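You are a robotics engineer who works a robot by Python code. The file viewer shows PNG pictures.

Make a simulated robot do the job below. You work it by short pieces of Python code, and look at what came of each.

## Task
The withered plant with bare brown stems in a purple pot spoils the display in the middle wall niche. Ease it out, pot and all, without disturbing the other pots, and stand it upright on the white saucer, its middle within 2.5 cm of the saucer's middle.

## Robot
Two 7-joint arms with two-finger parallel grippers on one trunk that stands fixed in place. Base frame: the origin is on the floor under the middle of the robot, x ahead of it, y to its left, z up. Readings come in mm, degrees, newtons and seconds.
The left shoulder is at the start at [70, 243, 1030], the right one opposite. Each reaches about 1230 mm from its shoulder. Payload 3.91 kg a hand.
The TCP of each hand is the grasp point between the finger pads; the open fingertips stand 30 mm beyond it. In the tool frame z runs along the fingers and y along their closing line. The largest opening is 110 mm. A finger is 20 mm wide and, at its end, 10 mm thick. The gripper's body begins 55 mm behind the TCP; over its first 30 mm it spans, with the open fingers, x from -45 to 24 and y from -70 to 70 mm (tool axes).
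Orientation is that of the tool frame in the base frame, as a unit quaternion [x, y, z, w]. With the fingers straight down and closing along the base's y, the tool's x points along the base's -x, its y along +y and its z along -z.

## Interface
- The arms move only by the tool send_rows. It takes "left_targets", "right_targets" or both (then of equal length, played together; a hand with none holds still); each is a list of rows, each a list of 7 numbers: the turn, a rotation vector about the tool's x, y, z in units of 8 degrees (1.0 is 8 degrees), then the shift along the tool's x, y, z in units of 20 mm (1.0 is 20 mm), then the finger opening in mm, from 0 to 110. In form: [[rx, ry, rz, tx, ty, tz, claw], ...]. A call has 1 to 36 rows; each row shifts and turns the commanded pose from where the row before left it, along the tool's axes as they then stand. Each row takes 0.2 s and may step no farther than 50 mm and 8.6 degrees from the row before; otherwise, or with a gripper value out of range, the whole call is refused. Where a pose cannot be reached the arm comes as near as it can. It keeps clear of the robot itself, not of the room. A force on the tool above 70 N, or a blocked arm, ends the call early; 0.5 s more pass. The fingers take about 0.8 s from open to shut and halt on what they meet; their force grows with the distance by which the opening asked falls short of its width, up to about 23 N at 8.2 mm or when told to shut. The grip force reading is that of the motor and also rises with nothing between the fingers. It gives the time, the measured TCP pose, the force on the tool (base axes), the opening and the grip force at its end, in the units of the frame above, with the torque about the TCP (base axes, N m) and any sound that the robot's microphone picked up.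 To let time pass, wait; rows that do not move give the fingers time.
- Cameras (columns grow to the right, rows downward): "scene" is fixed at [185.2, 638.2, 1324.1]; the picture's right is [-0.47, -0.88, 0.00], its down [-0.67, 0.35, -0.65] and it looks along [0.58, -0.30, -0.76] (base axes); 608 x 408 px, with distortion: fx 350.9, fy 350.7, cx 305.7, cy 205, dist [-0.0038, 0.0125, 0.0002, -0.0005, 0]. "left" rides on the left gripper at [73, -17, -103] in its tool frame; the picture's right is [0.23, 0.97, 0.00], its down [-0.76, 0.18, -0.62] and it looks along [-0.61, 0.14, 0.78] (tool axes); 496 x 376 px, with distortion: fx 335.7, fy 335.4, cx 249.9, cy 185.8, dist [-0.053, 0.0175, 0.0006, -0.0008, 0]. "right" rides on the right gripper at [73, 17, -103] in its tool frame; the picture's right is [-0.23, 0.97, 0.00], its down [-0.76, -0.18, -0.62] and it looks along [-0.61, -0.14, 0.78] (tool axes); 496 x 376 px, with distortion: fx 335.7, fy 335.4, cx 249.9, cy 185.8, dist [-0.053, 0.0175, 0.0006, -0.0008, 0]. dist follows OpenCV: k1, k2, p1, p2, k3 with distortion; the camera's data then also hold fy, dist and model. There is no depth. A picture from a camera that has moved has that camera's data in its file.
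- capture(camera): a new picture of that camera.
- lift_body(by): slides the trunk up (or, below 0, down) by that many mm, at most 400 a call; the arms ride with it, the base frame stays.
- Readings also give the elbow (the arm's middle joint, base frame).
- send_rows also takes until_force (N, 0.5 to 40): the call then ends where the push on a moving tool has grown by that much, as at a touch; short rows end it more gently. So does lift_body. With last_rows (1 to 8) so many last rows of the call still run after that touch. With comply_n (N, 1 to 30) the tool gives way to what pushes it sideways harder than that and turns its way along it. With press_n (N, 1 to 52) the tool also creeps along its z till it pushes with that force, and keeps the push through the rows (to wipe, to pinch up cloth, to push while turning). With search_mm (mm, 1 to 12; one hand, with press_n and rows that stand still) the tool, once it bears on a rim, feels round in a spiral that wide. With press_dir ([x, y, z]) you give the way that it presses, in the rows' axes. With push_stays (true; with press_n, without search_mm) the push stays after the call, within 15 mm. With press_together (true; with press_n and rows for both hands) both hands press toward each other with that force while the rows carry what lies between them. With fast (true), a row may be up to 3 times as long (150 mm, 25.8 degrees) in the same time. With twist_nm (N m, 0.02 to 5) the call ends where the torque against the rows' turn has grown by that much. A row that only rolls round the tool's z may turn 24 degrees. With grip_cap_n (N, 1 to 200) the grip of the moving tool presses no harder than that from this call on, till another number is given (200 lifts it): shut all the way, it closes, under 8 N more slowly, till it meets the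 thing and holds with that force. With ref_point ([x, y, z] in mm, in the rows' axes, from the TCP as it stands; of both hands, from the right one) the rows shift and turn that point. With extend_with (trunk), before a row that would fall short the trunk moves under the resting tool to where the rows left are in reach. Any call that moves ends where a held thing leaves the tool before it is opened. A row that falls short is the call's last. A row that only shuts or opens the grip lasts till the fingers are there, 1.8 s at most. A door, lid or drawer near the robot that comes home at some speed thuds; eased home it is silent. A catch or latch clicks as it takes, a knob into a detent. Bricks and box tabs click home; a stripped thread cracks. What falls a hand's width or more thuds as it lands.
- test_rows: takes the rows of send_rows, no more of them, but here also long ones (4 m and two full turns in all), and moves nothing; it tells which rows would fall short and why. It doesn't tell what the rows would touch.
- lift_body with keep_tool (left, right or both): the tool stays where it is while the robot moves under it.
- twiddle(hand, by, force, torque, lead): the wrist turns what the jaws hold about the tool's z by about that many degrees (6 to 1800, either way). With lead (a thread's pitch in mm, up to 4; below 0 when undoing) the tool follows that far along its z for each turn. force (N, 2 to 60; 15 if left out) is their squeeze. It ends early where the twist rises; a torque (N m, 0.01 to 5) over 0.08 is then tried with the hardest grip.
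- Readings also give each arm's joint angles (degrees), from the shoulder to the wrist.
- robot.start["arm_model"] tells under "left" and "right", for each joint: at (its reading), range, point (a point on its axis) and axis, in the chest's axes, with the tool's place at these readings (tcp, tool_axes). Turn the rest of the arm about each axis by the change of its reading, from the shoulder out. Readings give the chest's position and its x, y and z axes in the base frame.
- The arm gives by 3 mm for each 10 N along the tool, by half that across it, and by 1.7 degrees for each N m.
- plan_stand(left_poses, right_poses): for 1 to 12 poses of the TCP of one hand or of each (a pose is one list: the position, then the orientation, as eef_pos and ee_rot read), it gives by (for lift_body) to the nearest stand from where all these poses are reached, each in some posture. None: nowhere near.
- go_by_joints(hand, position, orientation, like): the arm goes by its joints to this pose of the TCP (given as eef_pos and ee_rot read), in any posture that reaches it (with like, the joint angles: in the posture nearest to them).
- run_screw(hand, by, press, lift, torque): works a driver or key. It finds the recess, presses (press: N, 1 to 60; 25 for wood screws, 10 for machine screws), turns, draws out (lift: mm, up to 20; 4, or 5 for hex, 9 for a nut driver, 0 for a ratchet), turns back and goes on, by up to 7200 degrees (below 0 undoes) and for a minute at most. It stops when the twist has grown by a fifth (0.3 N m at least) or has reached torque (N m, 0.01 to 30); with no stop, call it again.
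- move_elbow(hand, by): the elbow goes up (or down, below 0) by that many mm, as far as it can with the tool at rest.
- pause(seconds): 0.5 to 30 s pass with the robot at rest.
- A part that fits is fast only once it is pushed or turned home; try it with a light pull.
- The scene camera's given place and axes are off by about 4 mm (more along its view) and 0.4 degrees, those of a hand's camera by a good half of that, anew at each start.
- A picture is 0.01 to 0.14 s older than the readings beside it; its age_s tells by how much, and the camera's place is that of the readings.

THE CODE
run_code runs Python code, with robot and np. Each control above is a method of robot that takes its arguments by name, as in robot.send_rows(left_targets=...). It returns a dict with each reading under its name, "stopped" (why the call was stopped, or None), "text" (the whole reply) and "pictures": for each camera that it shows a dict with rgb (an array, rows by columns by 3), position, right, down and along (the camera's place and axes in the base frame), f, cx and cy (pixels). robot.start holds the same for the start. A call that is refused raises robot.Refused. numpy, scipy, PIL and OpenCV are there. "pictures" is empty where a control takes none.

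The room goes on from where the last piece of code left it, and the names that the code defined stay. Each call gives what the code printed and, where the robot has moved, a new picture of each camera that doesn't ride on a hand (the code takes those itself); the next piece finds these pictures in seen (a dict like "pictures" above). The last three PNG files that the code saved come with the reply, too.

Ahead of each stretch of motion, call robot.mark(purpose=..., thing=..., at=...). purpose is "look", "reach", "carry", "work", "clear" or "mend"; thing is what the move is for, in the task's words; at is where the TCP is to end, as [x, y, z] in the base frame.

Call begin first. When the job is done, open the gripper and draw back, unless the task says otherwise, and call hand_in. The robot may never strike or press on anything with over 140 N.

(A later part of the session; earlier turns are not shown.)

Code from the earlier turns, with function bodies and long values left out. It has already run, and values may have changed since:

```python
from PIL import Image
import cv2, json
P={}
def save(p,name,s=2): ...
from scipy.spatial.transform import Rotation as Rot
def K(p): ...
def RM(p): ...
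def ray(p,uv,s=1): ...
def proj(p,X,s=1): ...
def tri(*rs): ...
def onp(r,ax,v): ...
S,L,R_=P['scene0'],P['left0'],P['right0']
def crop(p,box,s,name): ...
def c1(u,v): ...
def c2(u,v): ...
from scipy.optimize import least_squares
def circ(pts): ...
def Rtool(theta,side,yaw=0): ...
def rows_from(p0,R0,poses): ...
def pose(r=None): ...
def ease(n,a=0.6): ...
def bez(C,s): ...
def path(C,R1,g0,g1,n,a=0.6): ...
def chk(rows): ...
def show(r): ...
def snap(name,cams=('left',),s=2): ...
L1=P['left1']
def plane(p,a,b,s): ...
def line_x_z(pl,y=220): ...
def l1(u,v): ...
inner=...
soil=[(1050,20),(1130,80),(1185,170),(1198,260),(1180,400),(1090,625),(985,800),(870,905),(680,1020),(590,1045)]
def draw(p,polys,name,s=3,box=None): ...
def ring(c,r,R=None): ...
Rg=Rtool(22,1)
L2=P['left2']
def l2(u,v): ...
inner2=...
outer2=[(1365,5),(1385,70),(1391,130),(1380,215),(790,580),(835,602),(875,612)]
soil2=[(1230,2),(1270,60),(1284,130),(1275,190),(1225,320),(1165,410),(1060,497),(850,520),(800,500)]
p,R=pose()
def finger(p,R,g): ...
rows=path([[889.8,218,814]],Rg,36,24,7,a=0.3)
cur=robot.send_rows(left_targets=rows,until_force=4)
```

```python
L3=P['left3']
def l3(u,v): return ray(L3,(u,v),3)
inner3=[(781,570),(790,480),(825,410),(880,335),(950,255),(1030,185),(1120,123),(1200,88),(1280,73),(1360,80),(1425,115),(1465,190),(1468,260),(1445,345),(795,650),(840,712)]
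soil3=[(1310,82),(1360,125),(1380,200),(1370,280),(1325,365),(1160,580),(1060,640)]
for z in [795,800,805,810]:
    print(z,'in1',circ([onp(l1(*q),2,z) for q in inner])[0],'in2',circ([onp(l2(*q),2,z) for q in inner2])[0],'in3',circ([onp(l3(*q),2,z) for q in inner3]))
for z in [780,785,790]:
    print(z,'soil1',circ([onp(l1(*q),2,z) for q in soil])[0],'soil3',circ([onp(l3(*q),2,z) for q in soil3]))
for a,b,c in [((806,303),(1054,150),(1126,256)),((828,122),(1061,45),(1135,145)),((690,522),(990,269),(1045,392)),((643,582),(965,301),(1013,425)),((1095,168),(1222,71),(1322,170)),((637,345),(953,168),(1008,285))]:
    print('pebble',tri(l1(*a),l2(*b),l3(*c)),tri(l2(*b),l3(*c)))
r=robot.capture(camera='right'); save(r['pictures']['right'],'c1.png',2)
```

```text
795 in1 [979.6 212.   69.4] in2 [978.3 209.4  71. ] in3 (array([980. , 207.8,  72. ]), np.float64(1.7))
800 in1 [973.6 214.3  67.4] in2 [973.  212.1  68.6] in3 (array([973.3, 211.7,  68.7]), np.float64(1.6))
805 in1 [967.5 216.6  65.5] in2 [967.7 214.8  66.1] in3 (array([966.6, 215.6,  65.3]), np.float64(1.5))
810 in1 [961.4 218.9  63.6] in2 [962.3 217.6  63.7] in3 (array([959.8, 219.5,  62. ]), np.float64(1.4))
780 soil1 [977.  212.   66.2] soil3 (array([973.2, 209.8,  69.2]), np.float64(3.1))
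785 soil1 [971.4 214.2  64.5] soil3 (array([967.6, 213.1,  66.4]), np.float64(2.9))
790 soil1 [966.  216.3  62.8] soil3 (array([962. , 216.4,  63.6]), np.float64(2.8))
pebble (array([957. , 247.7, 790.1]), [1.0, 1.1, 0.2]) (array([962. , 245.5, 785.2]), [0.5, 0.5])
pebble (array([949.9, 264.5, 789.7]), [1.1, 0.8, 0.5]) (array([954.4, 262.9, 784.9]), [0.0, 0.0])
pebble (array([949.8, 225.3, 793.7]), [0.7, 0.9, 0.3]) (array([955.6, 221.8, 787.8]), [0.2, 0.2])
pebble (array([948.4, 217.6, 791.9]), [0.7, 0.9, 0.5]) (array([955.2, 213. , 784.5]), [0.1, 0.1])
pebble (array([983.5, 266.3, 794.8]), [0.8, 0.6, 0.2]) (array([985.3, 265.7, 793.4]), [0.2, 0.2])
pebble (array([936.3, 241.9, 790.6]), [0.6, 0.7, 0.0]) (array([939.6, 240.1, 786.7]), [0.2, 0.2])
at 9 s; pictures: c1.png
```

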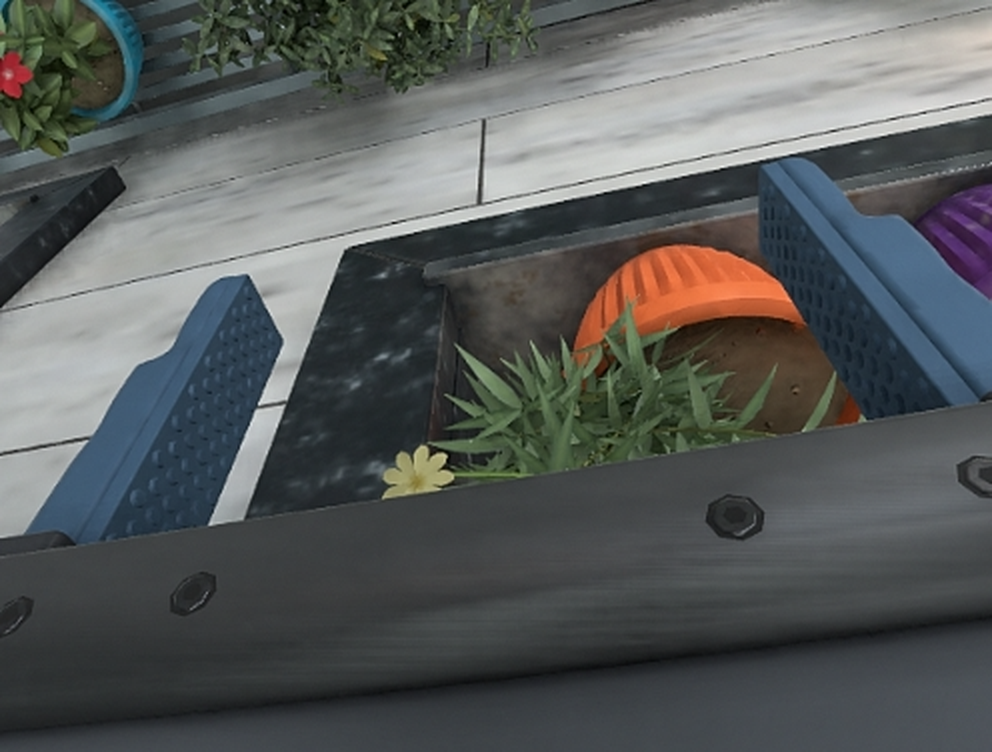

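```python
robot.mark(purpose='reach',thing='withered plant in the purple pot',at=[890.5,218,812.5])
cur=robot.send_rows(left_targets=[[0,0,0,-0.1,0,0,17],[0,0,0,0,0,0,0],[0,0,0,0,0,0,0]]); show(cur)
snap('4',('left',),3)
```

```text
stopped None
clock 9.6
left_eef_pos [889.8, 217.1, 812.8]
left_ee_rot [0.693, 0.695, 0.137, 0.134]
left_wrist_force [2.2, -0.4, 1.8]
left_torque [-0.05, 0.06, 0.01]
left_finger_gap 13.7
left_gripper_force 23.1
left_joint angles [70.3, 41.8, -66.0, 98.1, 58.9, -88.2, -39.8]
left_elbow [475.2, 578.3, 902.8]
right_eef_pos [813.5, -7.3, 913.9]
chest position [10.6, 1.7, 1029.7]
>> left joints allow a turn about the tool's z of: [140.0, -270.0]
at 10 s; pictures: scene, left_4.png
```

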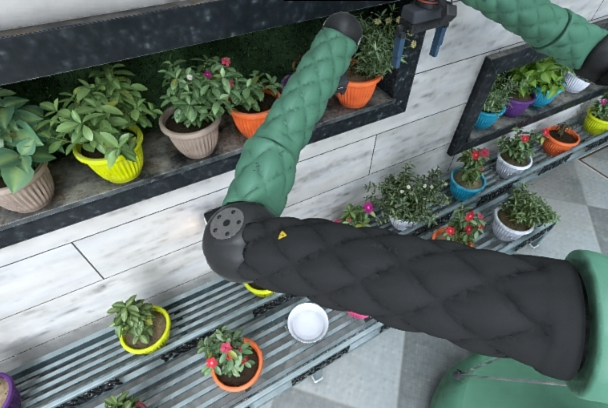

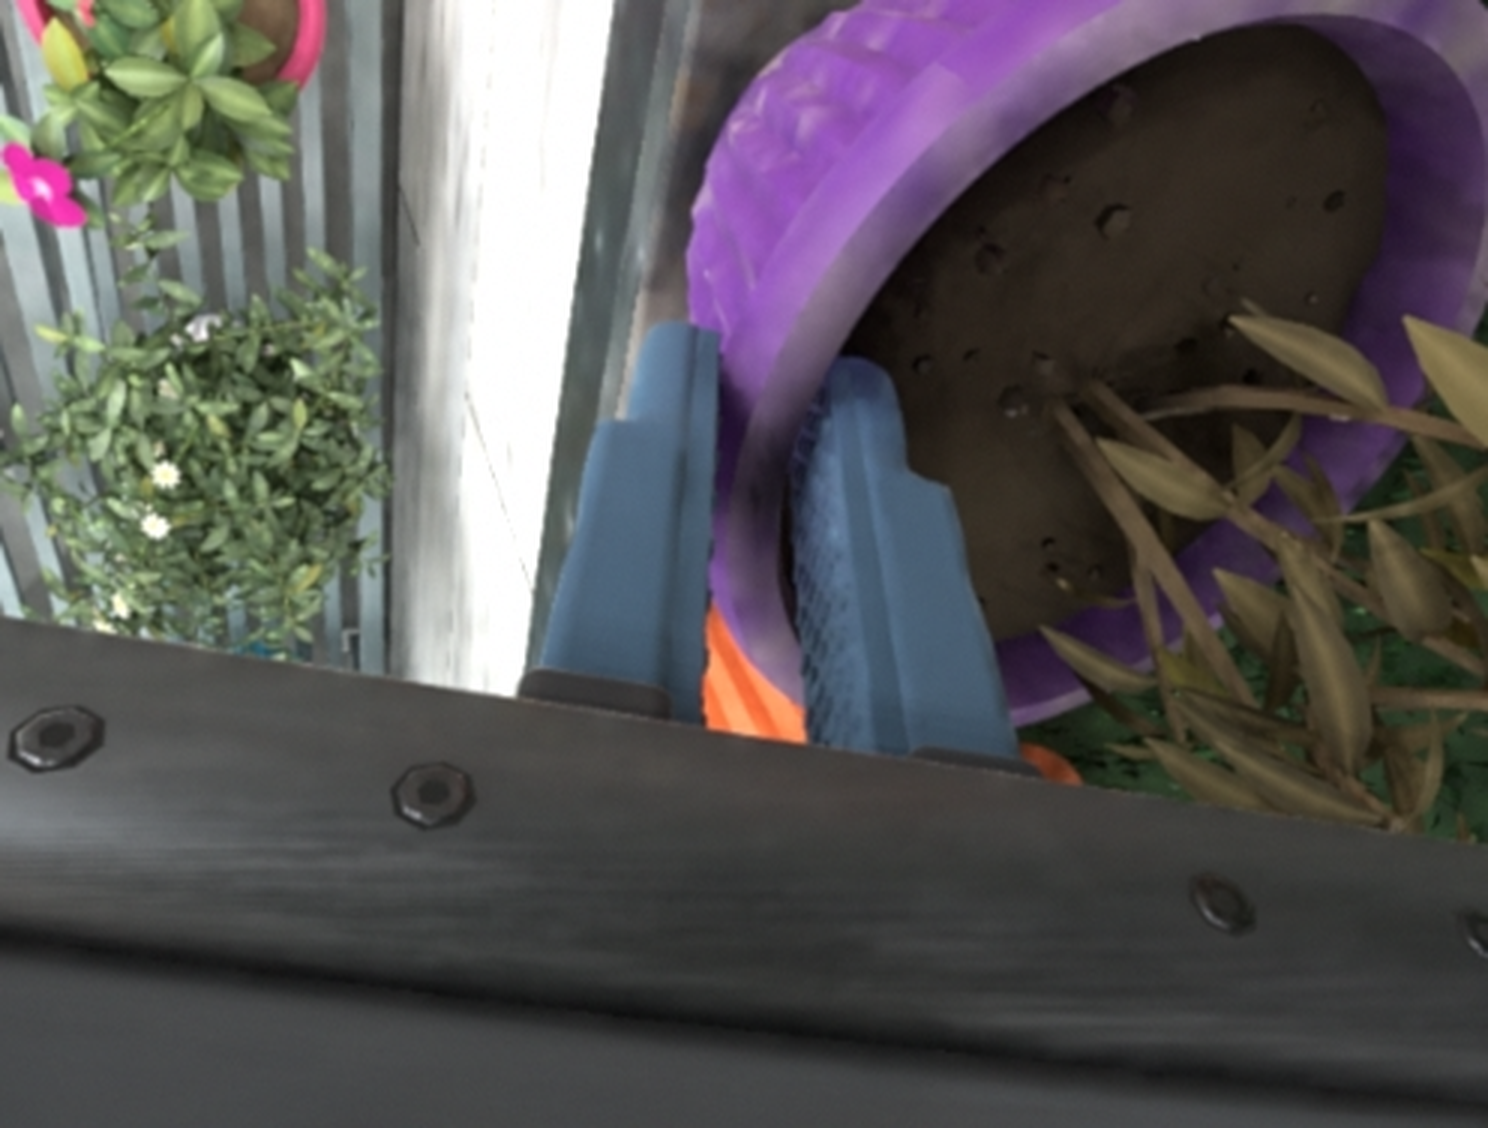

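```python
p,R=pose()
rows=path([p+[-2,0,35]],R,0,0,7,a=0.8)
chk(rows)
robot.mark(purpose='carry',thing='withered plant in the purple pot',at=list(p+[-2,0,35]))
cur=robot.send_rows(left_targets=rows); show(cur)
snap('5',('left','right'),3)
```

```text
max step 7.0 max turn 0.0
stopped None
clock 11.3
left_eef_pos [886.5, 216.7, 848.7]
left_ee_rot [0.694, 0.694, 0.139, 0.135]
left_wrist_force [2.3, -0.2, -4.6]
left_torque [-0.04, 0.13, 0.01]
left_finger_gap 14.3
left_gripper_force 22.9
left_joint angles [72.1, 41.8, -64.8, 98.9, 60.2, -90.6, -39.7]
left_elbow [481.8, 577.9, 915.8]
right_eef_pos [813.6, -7.3, 913.9]
chest position [11.9, 1.1, 1029.7]
>> left joints allow a turn about the tool's z of: [140.0, -240.0]
at 11 s; pictures: scene, left_5.png, right_5.png
```

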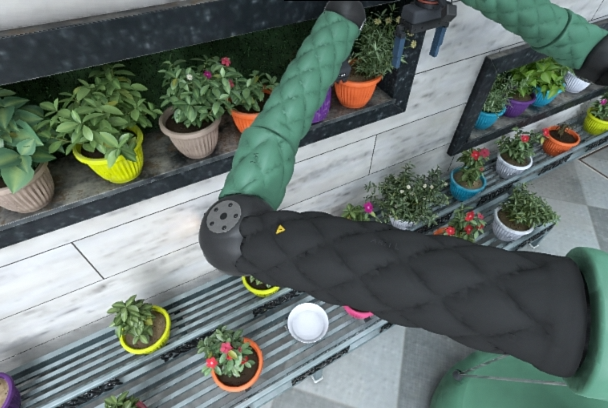

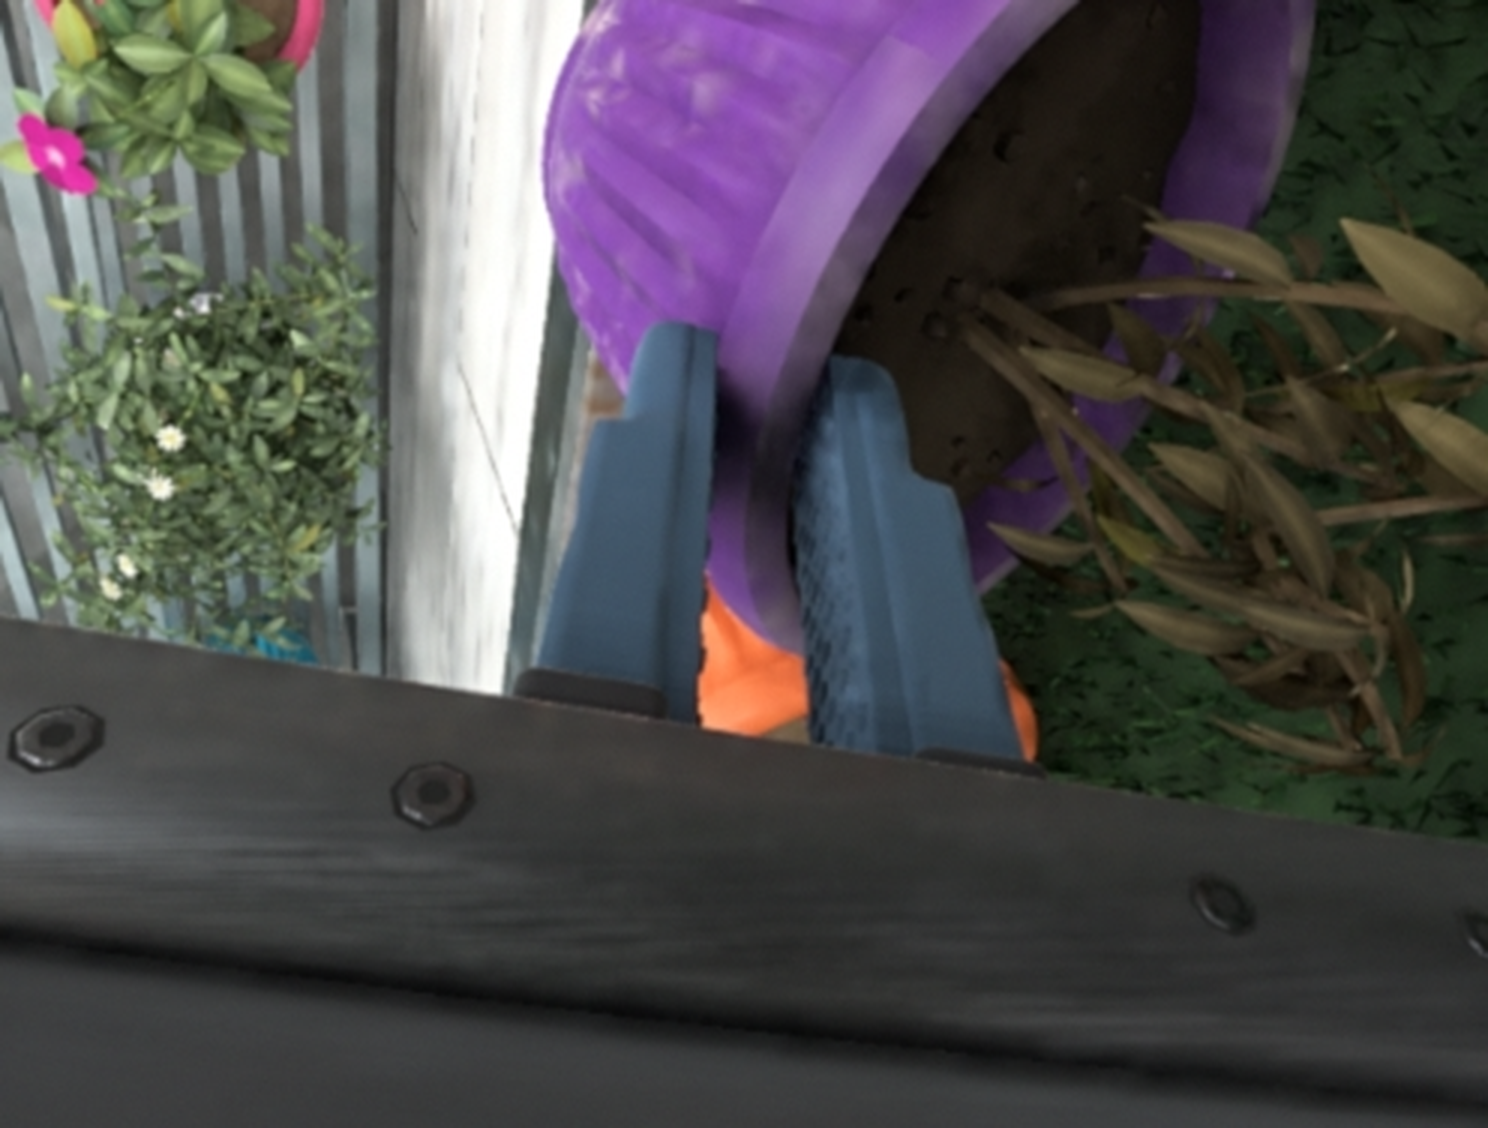

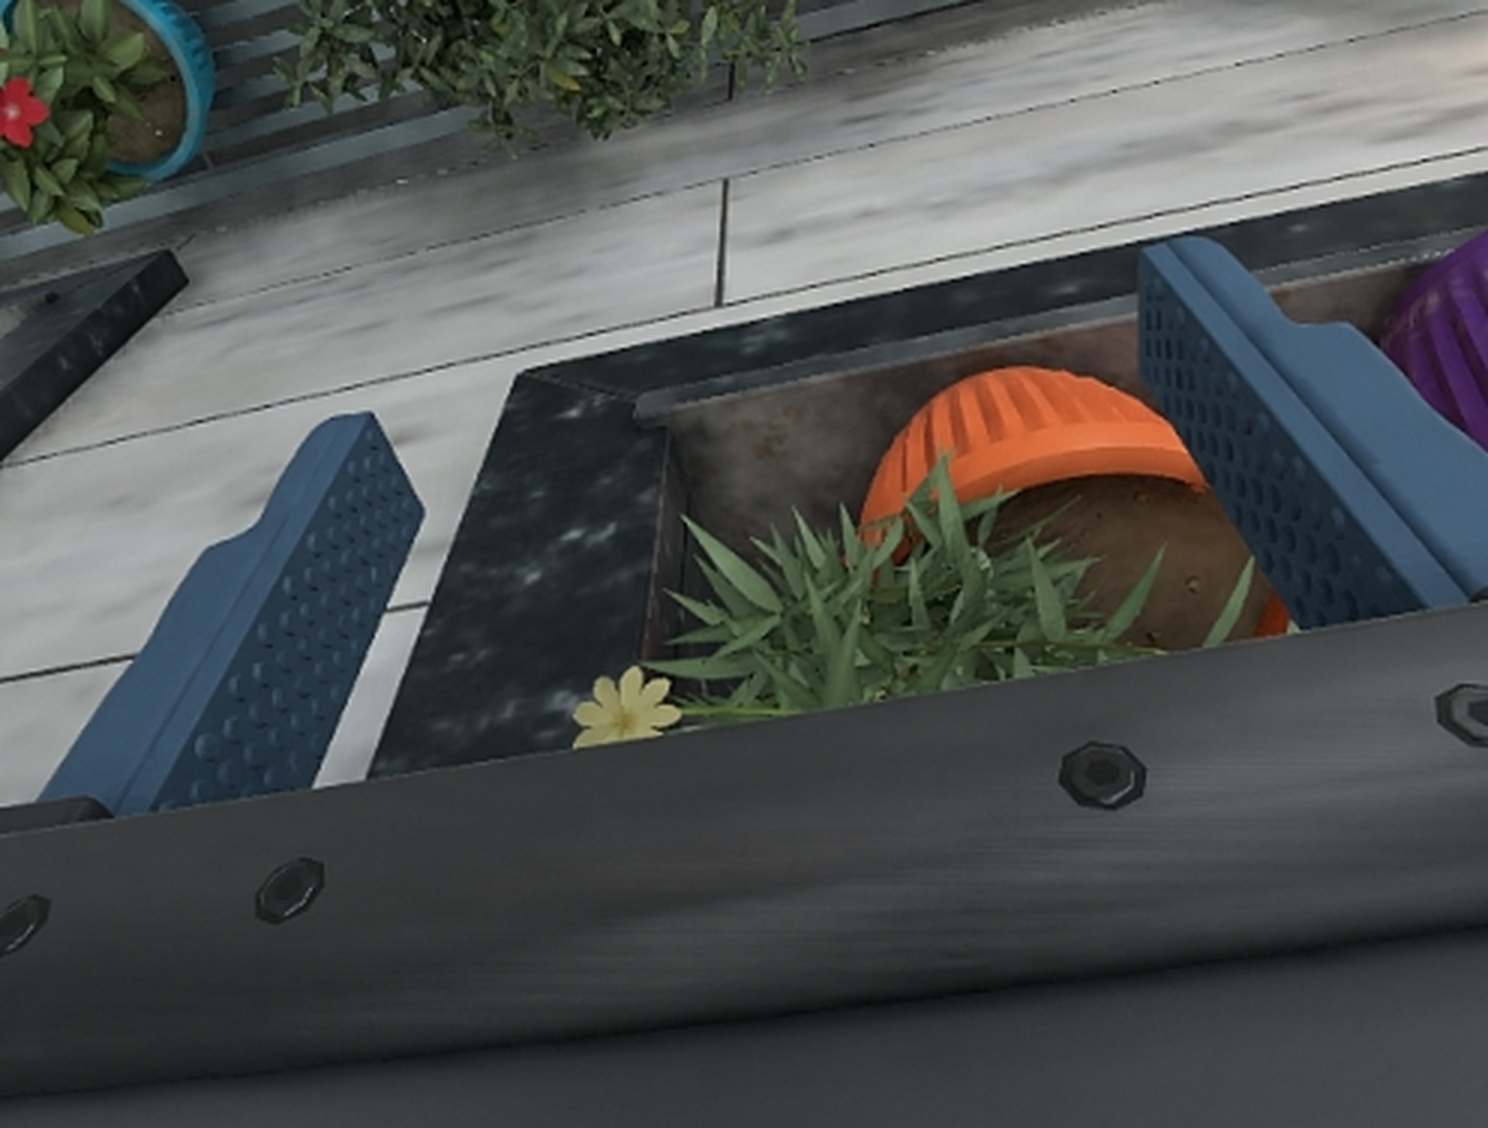

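```python
L5=P['left5']; L4=P['left4']
C0=np.array([969,214.3,803.]); Rin=66.5; Rout=74.3
# pot-frame points from view 3
feat3={'peb':((1126,256),788),'p2':((1045,392),789),'p3':((1013,425),789)}
FP={k:onp(l3(*uv),2,z)-C0 for k,(uv,z) in feat3.items()}
def fitpot(p,inner,outer,feats,x0,s=3):
    def res(q):
        Rq=Rot.from_rotvec(q[3:]); n=Rq.apply([0,0,1]); out=[]
        for pts,rad in ((inner,Rin),(outer,Rout)):
            if not pts: continue
            a=np.linspace(0,2*np.pi,1441); X=Rq.apply(np.c_[rad*np.cos(a),rad*np.sin(a),0*a])+q[:3]
            uv=proj(p,X,s)
            for w in pts:
                d=uv-np.array(w); i=np.argmin((d**2).sum(1)); i=min(i,len(uv)-2); t=uv[i+1]-uv[i]; t/=np.linalg.norm(t)
                out.append(t[0]*d[i,1]-t[1]*d[i,0])
        for k,w in feats.items(): out+=list((proj(p,Rq.apply(FP[k])+q[:3],s)[0]-w)*0.5)
        return np.array(out)
    r=least_squares(res,x0,x_scale=[1,1,1,.01,.01,.01],diff_step=None)
    Rq=Rot.from_rotvec(r.x[3:]); print('centre',r.x[:3].round(1),'rot',np.degrees(r.x[3:]).round(1),'axis',Rq.apply([0,0,1]).round(3),'rms',np.sqrt((r.fun**2).mean()).round(1))
    return r.x[:3],Rq
in4=[(778,540),(790,450),(835,360),(900,265),(980,180),(1070,105),(1170,47),(1260,20),(1340,15),(1420,55),(1470,130),(1485,220),(795,630),(1020,712),(1080,688)]
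c4,R4=fitpot(L4,in4,[],{'peb':(1114,220),'p2':(1043,362),'p3':(1013,402)},[*C0,0,0,0])
in5=[(785,520),(800,430),(835,345),(885,245),(950,140),(1020,55),(1078,2),(1293,5),(1290,90),(1265,190),(985,580)]
c5,R5=fitpot(L5,in5,[(1314,10),(1305,90),(1275,190)],{'peb':(1008,146),'p2':(958,293),'p3':(935,323)},[962,214,820,0,0.3,0])
prof=[(0,74.3),(0,66.5),(-11,74.3),(-13,66),(-43,62),(-68,56),(-88,48),(-103,38),(-108,36)]
def potpolys(c,Rq): return [(ring(c+Rq.apply([0,0,z]),r,Rq),(255,255,0)) for z,r in prof]
draw(L5,potpolys(c5,R5),'c1.png',3)
for r_,z in [(38,-103),(36,-108)]: print(c5+R5.apply([-r_,0,z]),c5+R5.apply([r_,0,z]))
```

```text
centre [968.1 217.4 801.7] rot [-0.2 -0.2  4.9] axis [-0.003  0.004  1.   ] rms 2.8
centre [963.  222.6 810.7] rot [ 1.7 20.2  9.3] axis [ 0.346 -0.001  0.938] rms 2.4
[892.14842091 216.55616941 727.03050626] [962.49972513 228.94456867 701.08399283]
[892.26855563 216.88907786 721.65698417] [958.91715962 228.6254561  697.07607671]
at 11 s; pictures: c1.png
```

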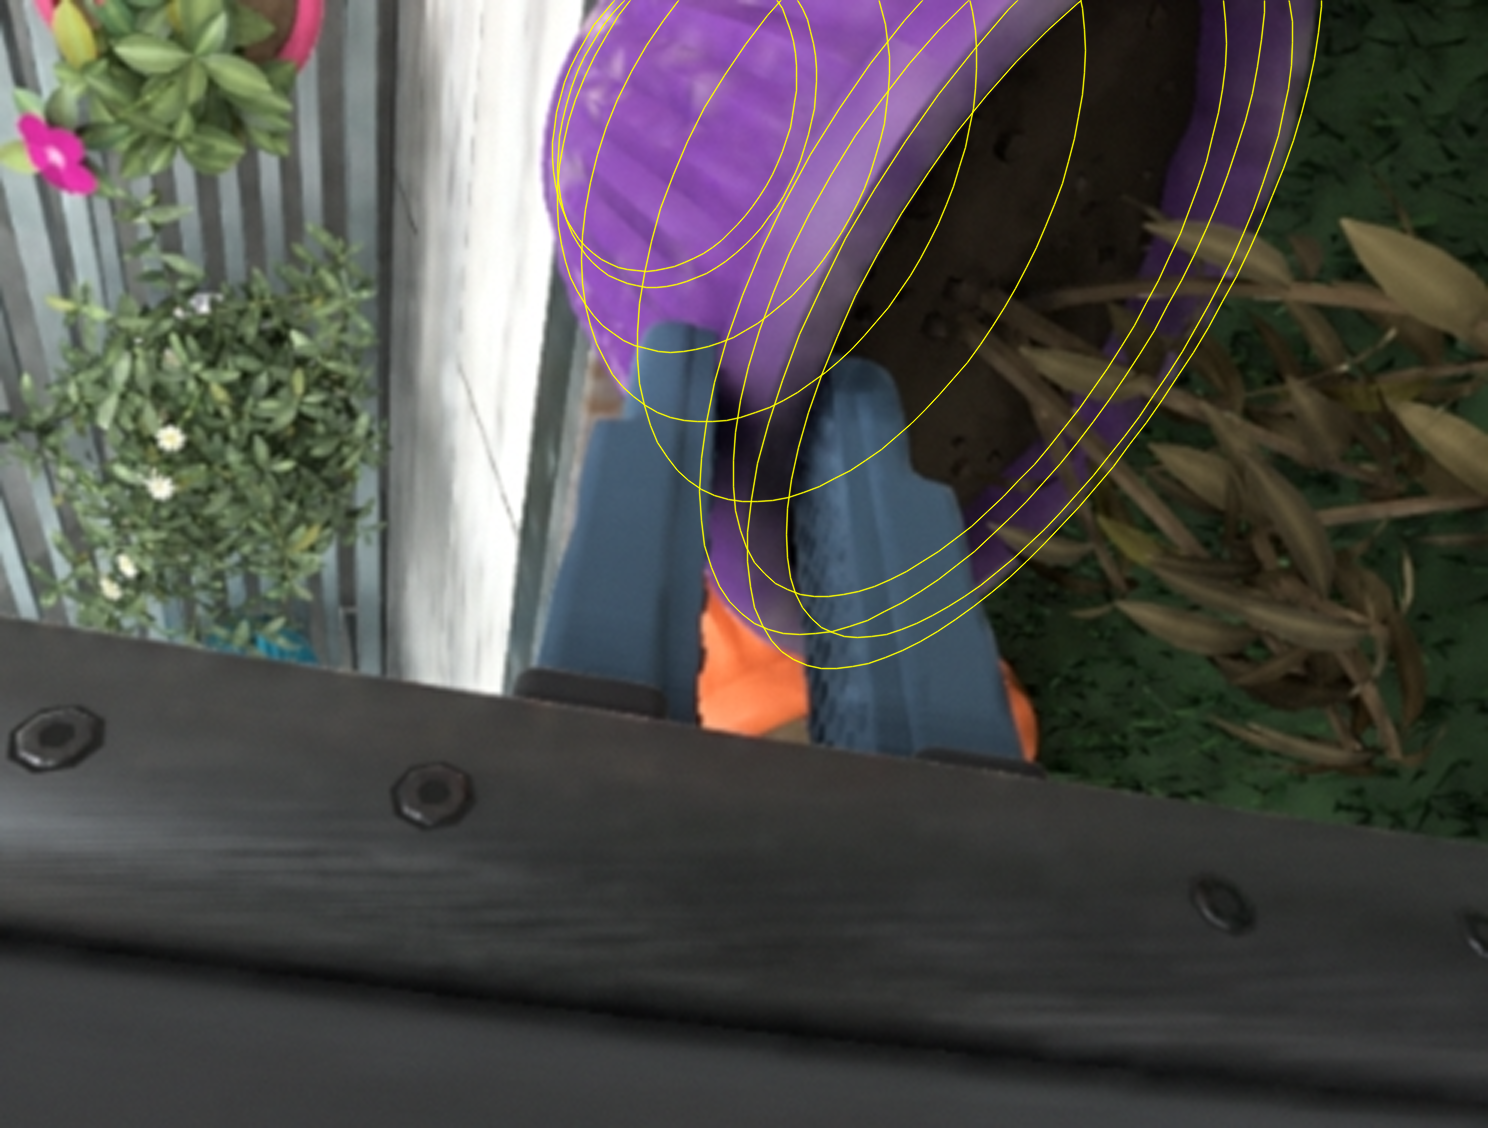

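```python
cur=robot.pause(seconds=0.6); show(cur)
snap('6',('left','scene'),3)
L6=P['left6']
print(np.abs(L6['rgb'].astype(float)-L5['rgb']).mean())
crop(P['scene6'],(280,50,380,150),10,'c1.png')
```

```text
stopped None
clock 11.9
left_eef_pos [886.4, 216.8, 848.6]
left_ee_rot [0.694, 0.694, 0.139, 0.135]
left_wrist_force [1.5, -0.5, -5.2]
left_torque [-0.04, 0.03, 0.0]
left_finger_gap 14.2
left_gripper_force 22.4
left_joint angles [72.1, 41.8, -64.8, 99.0, 60.2, -90.5, -39.7]
left_elbow [481.8, 577.9, 915.8]
right_eef_pos [813.6, -7.3, 913.9]
chest position [11.8, 1.1, 1029.7]
2.5719926075268815
at 12 s; pictures: scene, left_6.png, scene_6.png, c1.png
```

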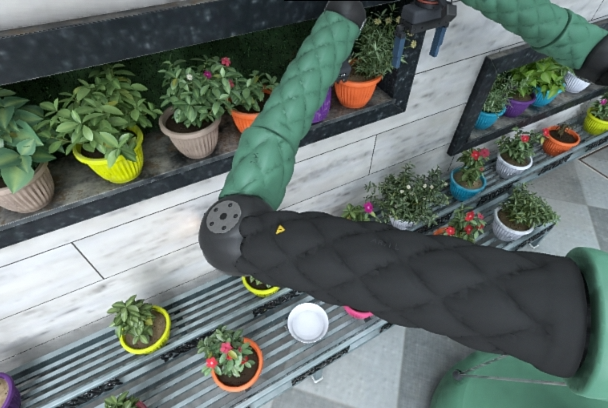

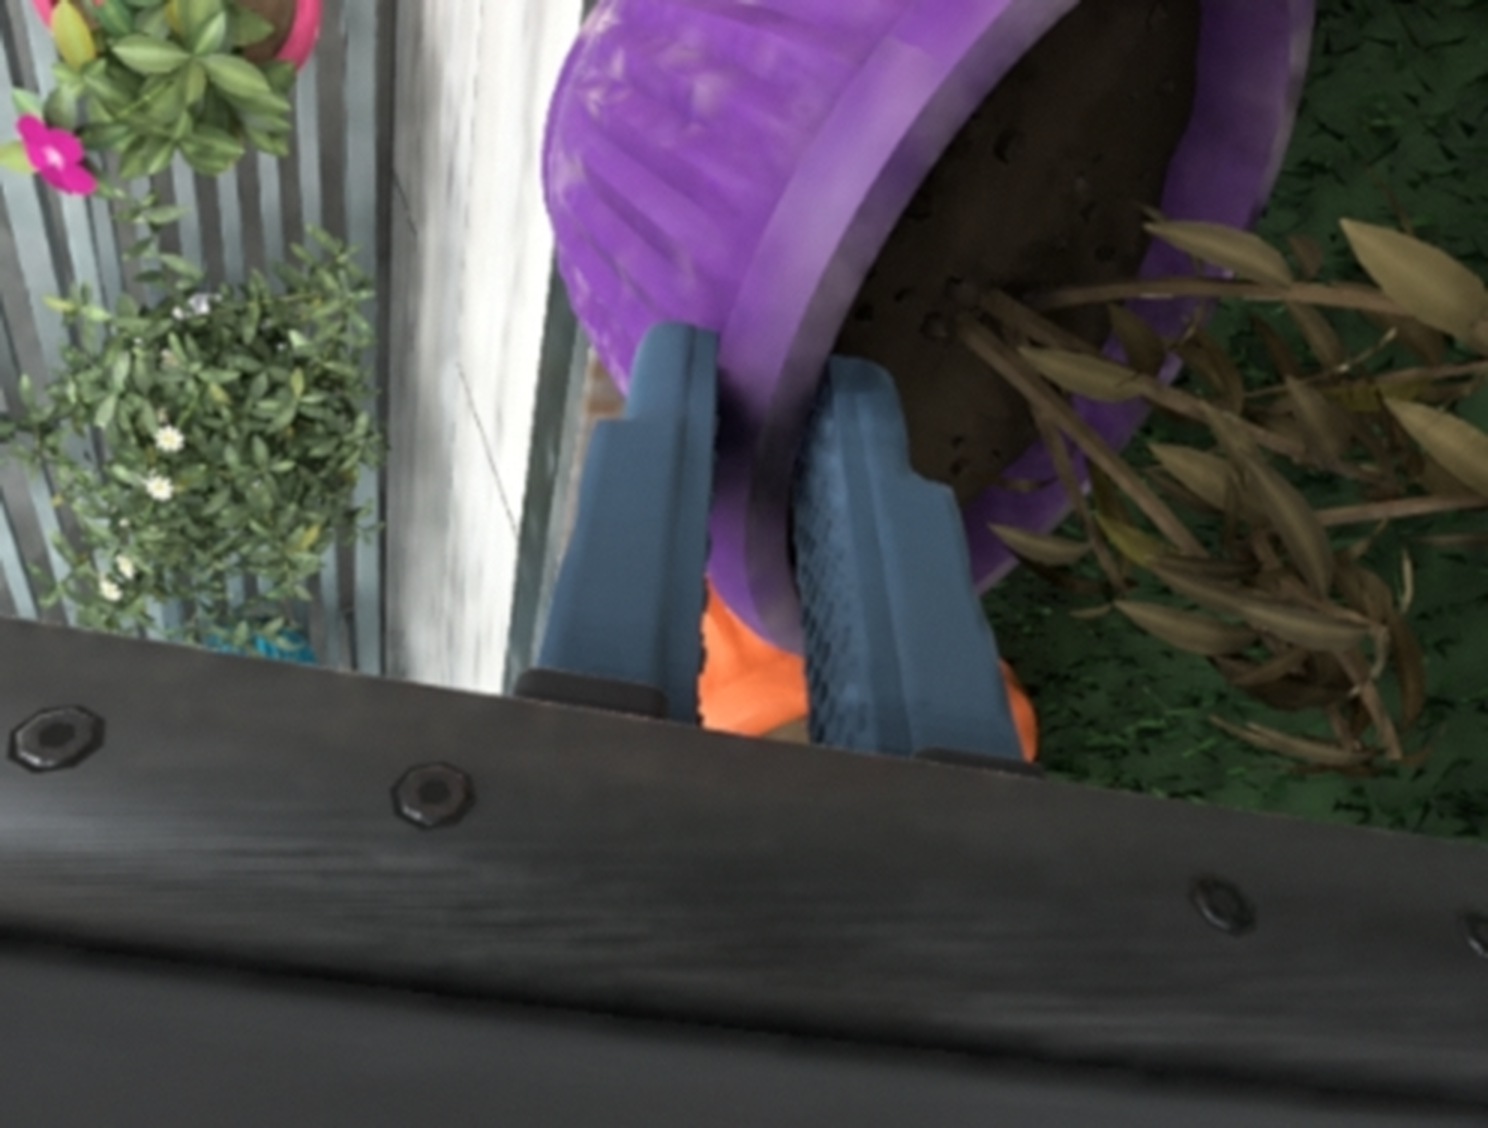

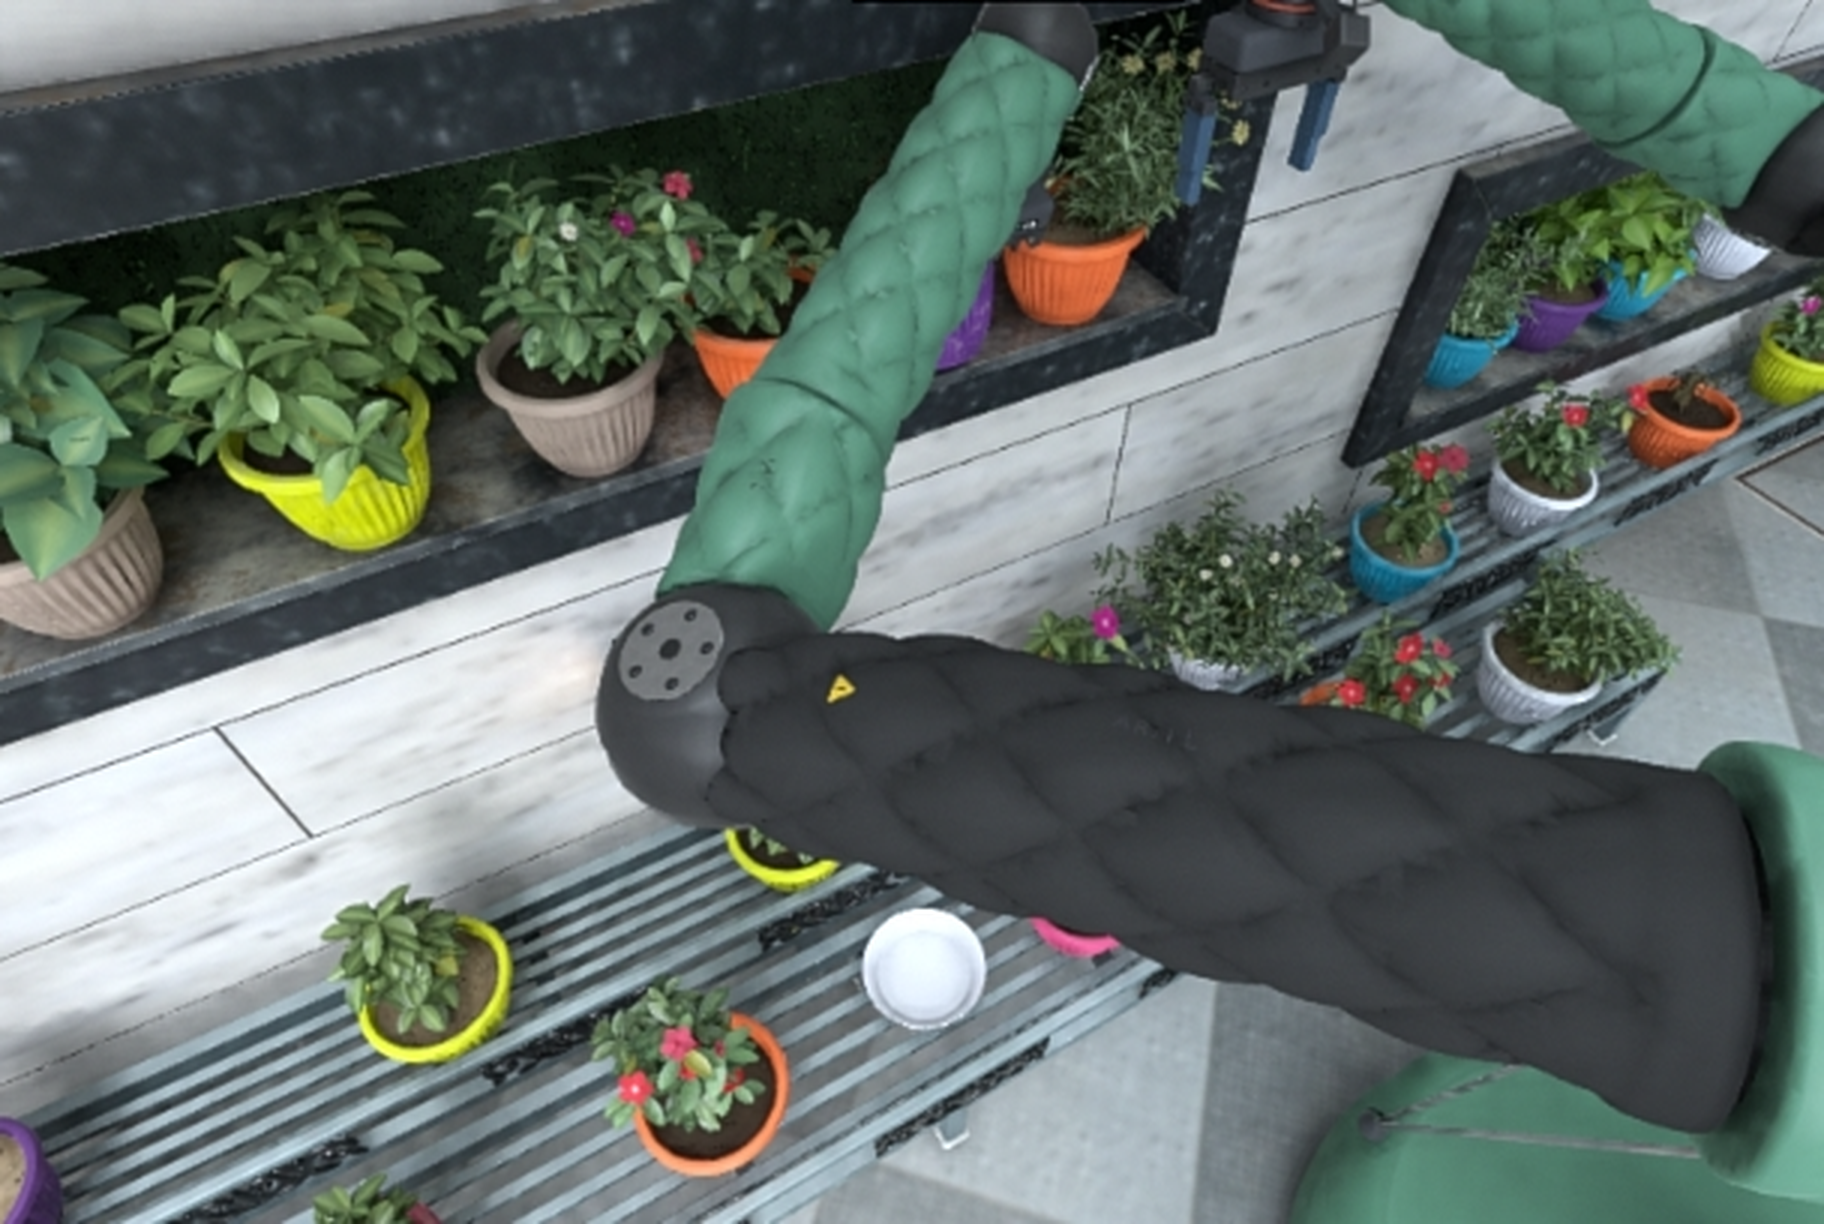

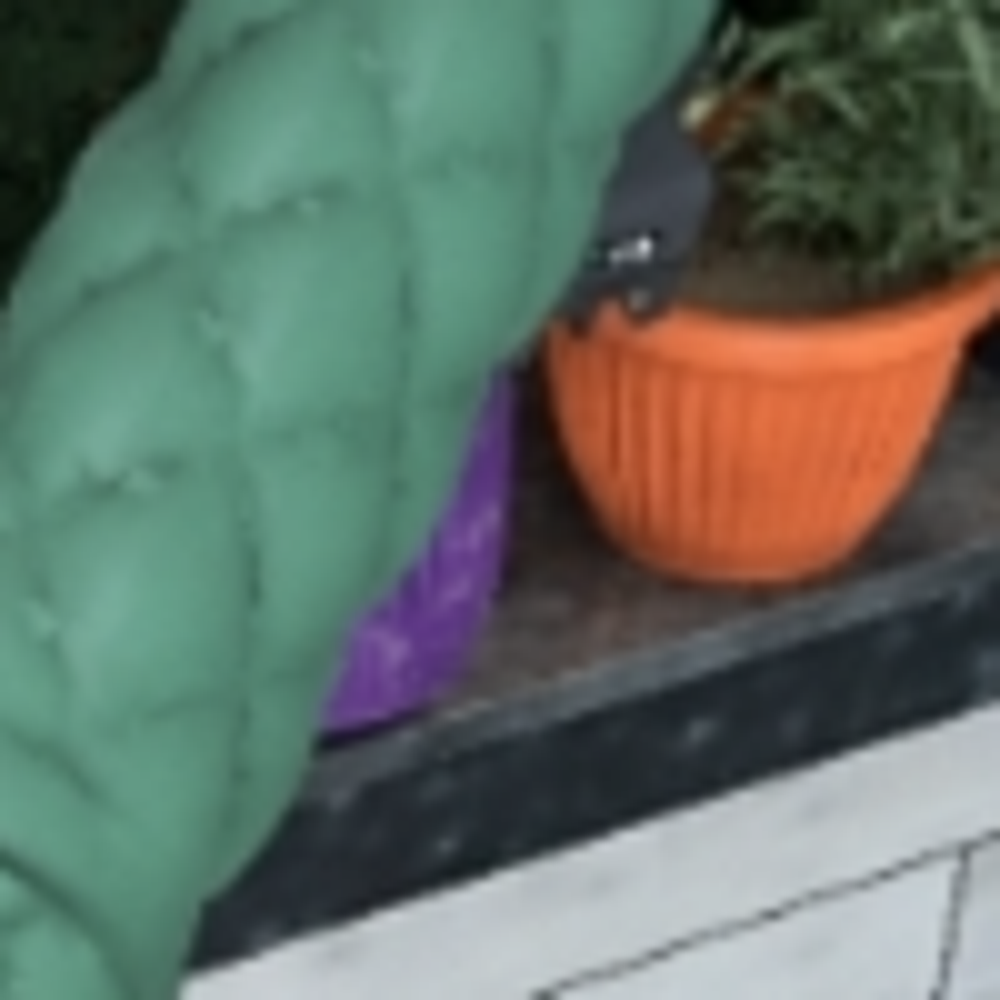

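```python
def rect(p,z,x0,x1,y0,y1,k=4):
    xs=np.arange(x1,x0,-1/k); ys=np.arange(y1,y0,-1/k)
    Y,X=np.meshgrid(ys,xs); uv=proj(p,np.c_[X.ravel(),Y.ravel(),np.full(X.size,z)]).astype(np.float32)
    return cv2.remap(p['rgb'],uv[:,0].reshape(X.shape),uv[:,1].reshape(X.shape),cv2.INTER_CUBIC)
ims=[np.clip(rect(p,698,880,980,40,280,4)*1.6,0,255).astype(np.uint8) for p in (L1,L2,L3,R_)]
Image.fromarray(np.vstack([np.hstack(ims[:2]),np.hstack(ims[2:])])).save('c1.png')
print('strip top',line_x_z([plane(L1,(803,0),(635,712),3),plane(L2,(690,0),(632,300),3),plane(L3,(708,0),(652,310),3),plane(L5,(590,330),(537,660),3)]))
o,d1=c1(180,1165);_,d2=c1(1310,790);n=np.cross(d1,d2);n/=np.linalg.norm(n)
print('with scene',line_x_z([(o,n),plane(L2,(690,0),(632,300),3)]),line_x_z([(o,n),plane(L3,(708,0),(652,310),3)]))
lo=[(55,915),(150,935),(260,915),(350,865),(410,810),(415,770),(370,720),(300,700)]
ro=[(805,570),(830,515),(880,478),(930,466),(840,625),(920,660),(1020,675),(1120,660),(1200,625)]
for z in (800,810,820): print(z,'left nb',circ([onp(c1(*q),2,z) for q in lo]),'right nb',circ([onp(c1(*q),2,z) for q in ro]))
crop(R_,(190,110,270,180),12,'c2.png')
```

```text
strip top [914.2 706.1]
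with scene [913.4 710.2] [914.6 709.2]
800 left nb (array([980.3, 378.7,  74.2]), np.float64(5.1)) right nb (array([982.8,  49.6,  77.2]), np.float64(3.0))
810 left nb (array([965.2, 383.7,  72.8]), np.float64(5.0)) right nb (array([967.5,  60.8,  75.7]), np.float64(2.9))
820 left nb (array([949.9, 388.6,  71.4]), np.float64(4.9)) right nb (array([952.3,  72. ,  74.3]), np.float64(2.9))
at 12 s; pictures: c1.png, c2.png
```

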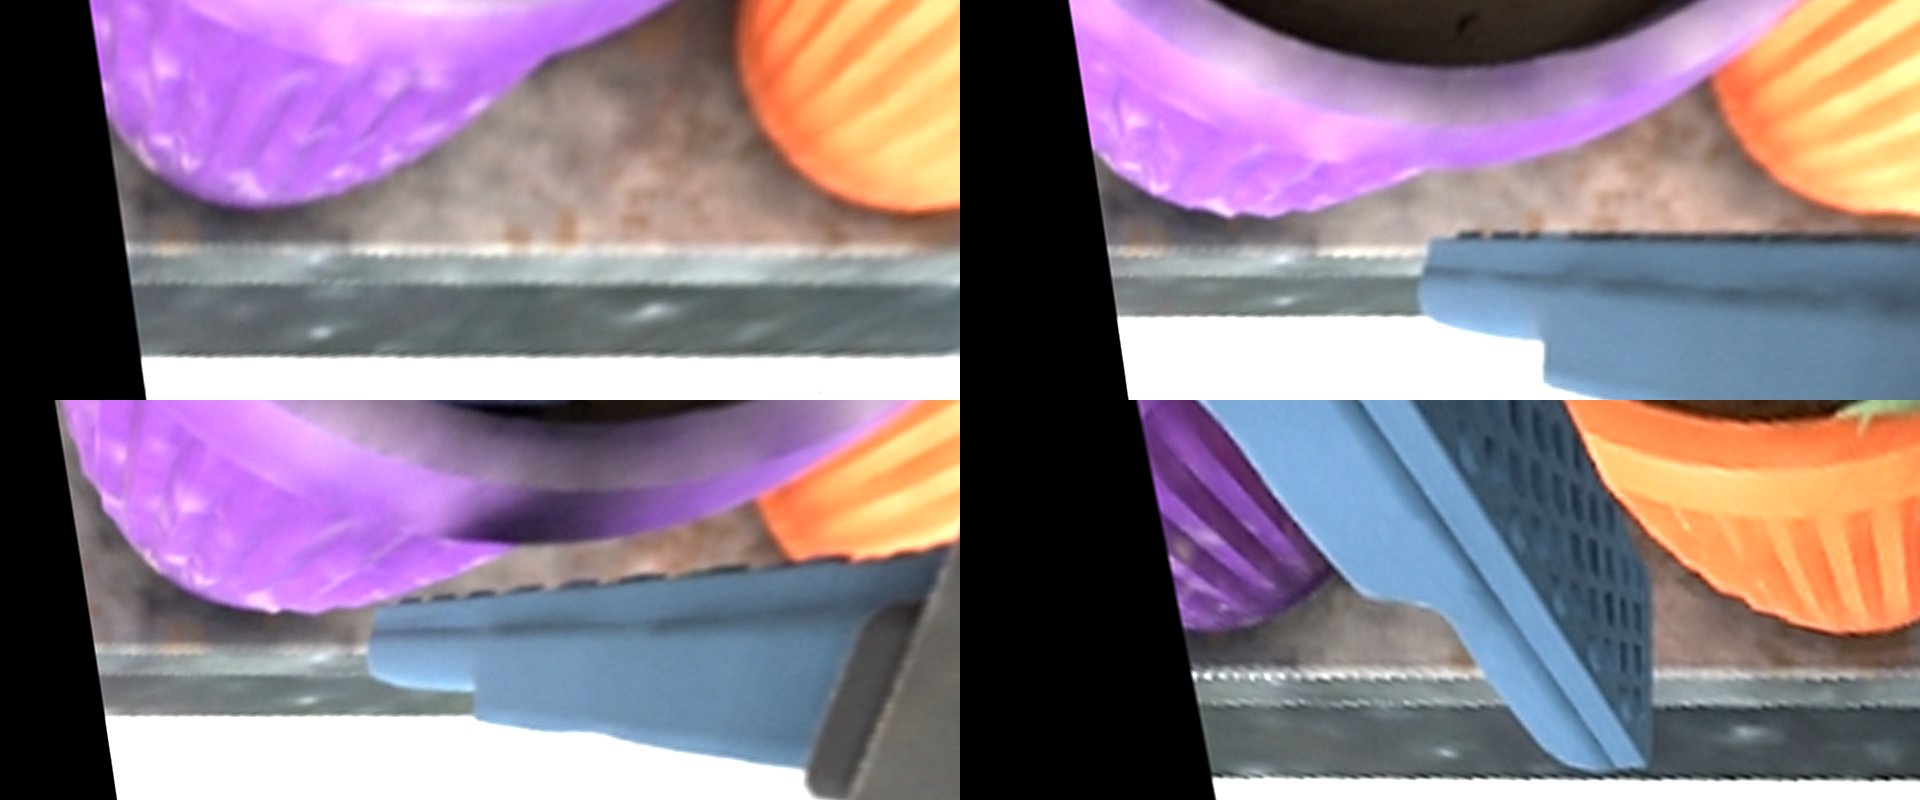

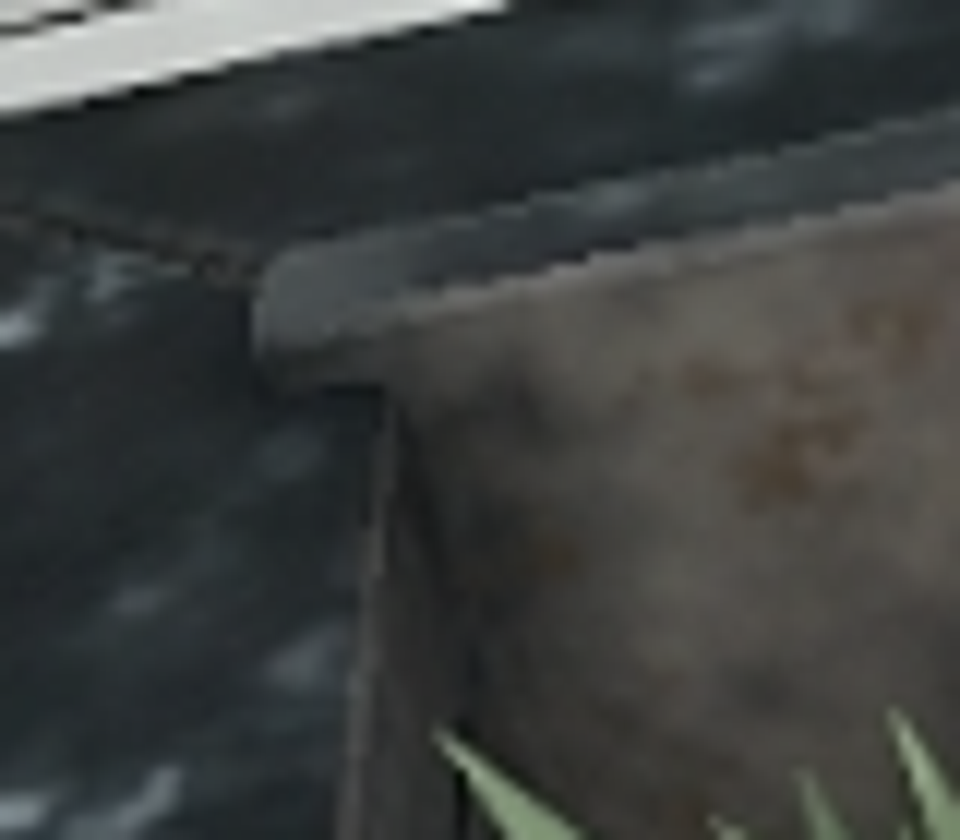

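```python
p0,R0=pose()
E=np.array([958.,217,699.]); B=np.array([887.,217,827.])
poses=[]
for s in ease(12,0.7):
    Rs=Rot.from_euler('y',-20.2*s,degrees=True); Rx=Rot.from_euler('y',-3*s,degrees=True)
    u=np.clip((s-0.35)/0.65,0,1); d=np.array([22*u**1.5,0,0])
    Bs=E+Rs.apply(B-E)+d
    poses.append((Bs+(Rx*Rs).apply(p0-B),Rx*Rs*R0,0))
print(np.array([q[0] for q in poses]).round(1), poses[-1][1].apply([0,0,1]), Bs)
rows=rows_from(p0,R0,poses); chk(rows); print(robot.test_rows(left_targets=rows)['text'])
robot.mark(purpose='mend',thing='withered plant in the purple pot',at=list(poses[-1][0]))
cur=robot.send_rows(left_targets=rows,until_force=14); show(cur)
snap('7',('left',),3)
```

```text
[[884.3 216.8 847.6]
 [881.  216.8 845.9]
 [876.6 216.8 843.6]
 [871.6 216.8 840.7]
 [866.5 216.8 837.4]
 [863.2 216.8 833.6]
 [861.  216.8 829.6]
 [859.8 216.8 825.6]
 [859.4 216.8 821.8]
 [859.5 216.8 818.5]
 [859.8 216.8 815.9]
 [860.1 216.8 814.2]] [ 0.7136567   0.00554746 -0.70047366] [869.16882591 217.         794.61093478]
max step 6.1 max turn 2.59
every row is in reach
stopped None
clock 14.8
left_eef_pos [859.8, 216.8, 814.9]
left_ee_rot [0.65, 0.654, 0.275, 0.273]
left_wrist_force [-3.1, 0.3, -0.9]
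left_torque [-0.02, -0.02, 0.01]
left_finger_gap 14.4
left_gripper_force 22.7
left_joint angles [64.6, 47.5, -66.2, 111.3, 35.9, -76.2, -29.4]
left_elbow [428.2, 619.9, 876.4]
right_eef_pos [813.5, -7.2, 913.9]
chest position [11.1, 1.6, 1030.1]
>> left joints allow a turn about the tool's z of: [180.0, -270.0]
at 15 s; pictures: scene, left_7.png
```

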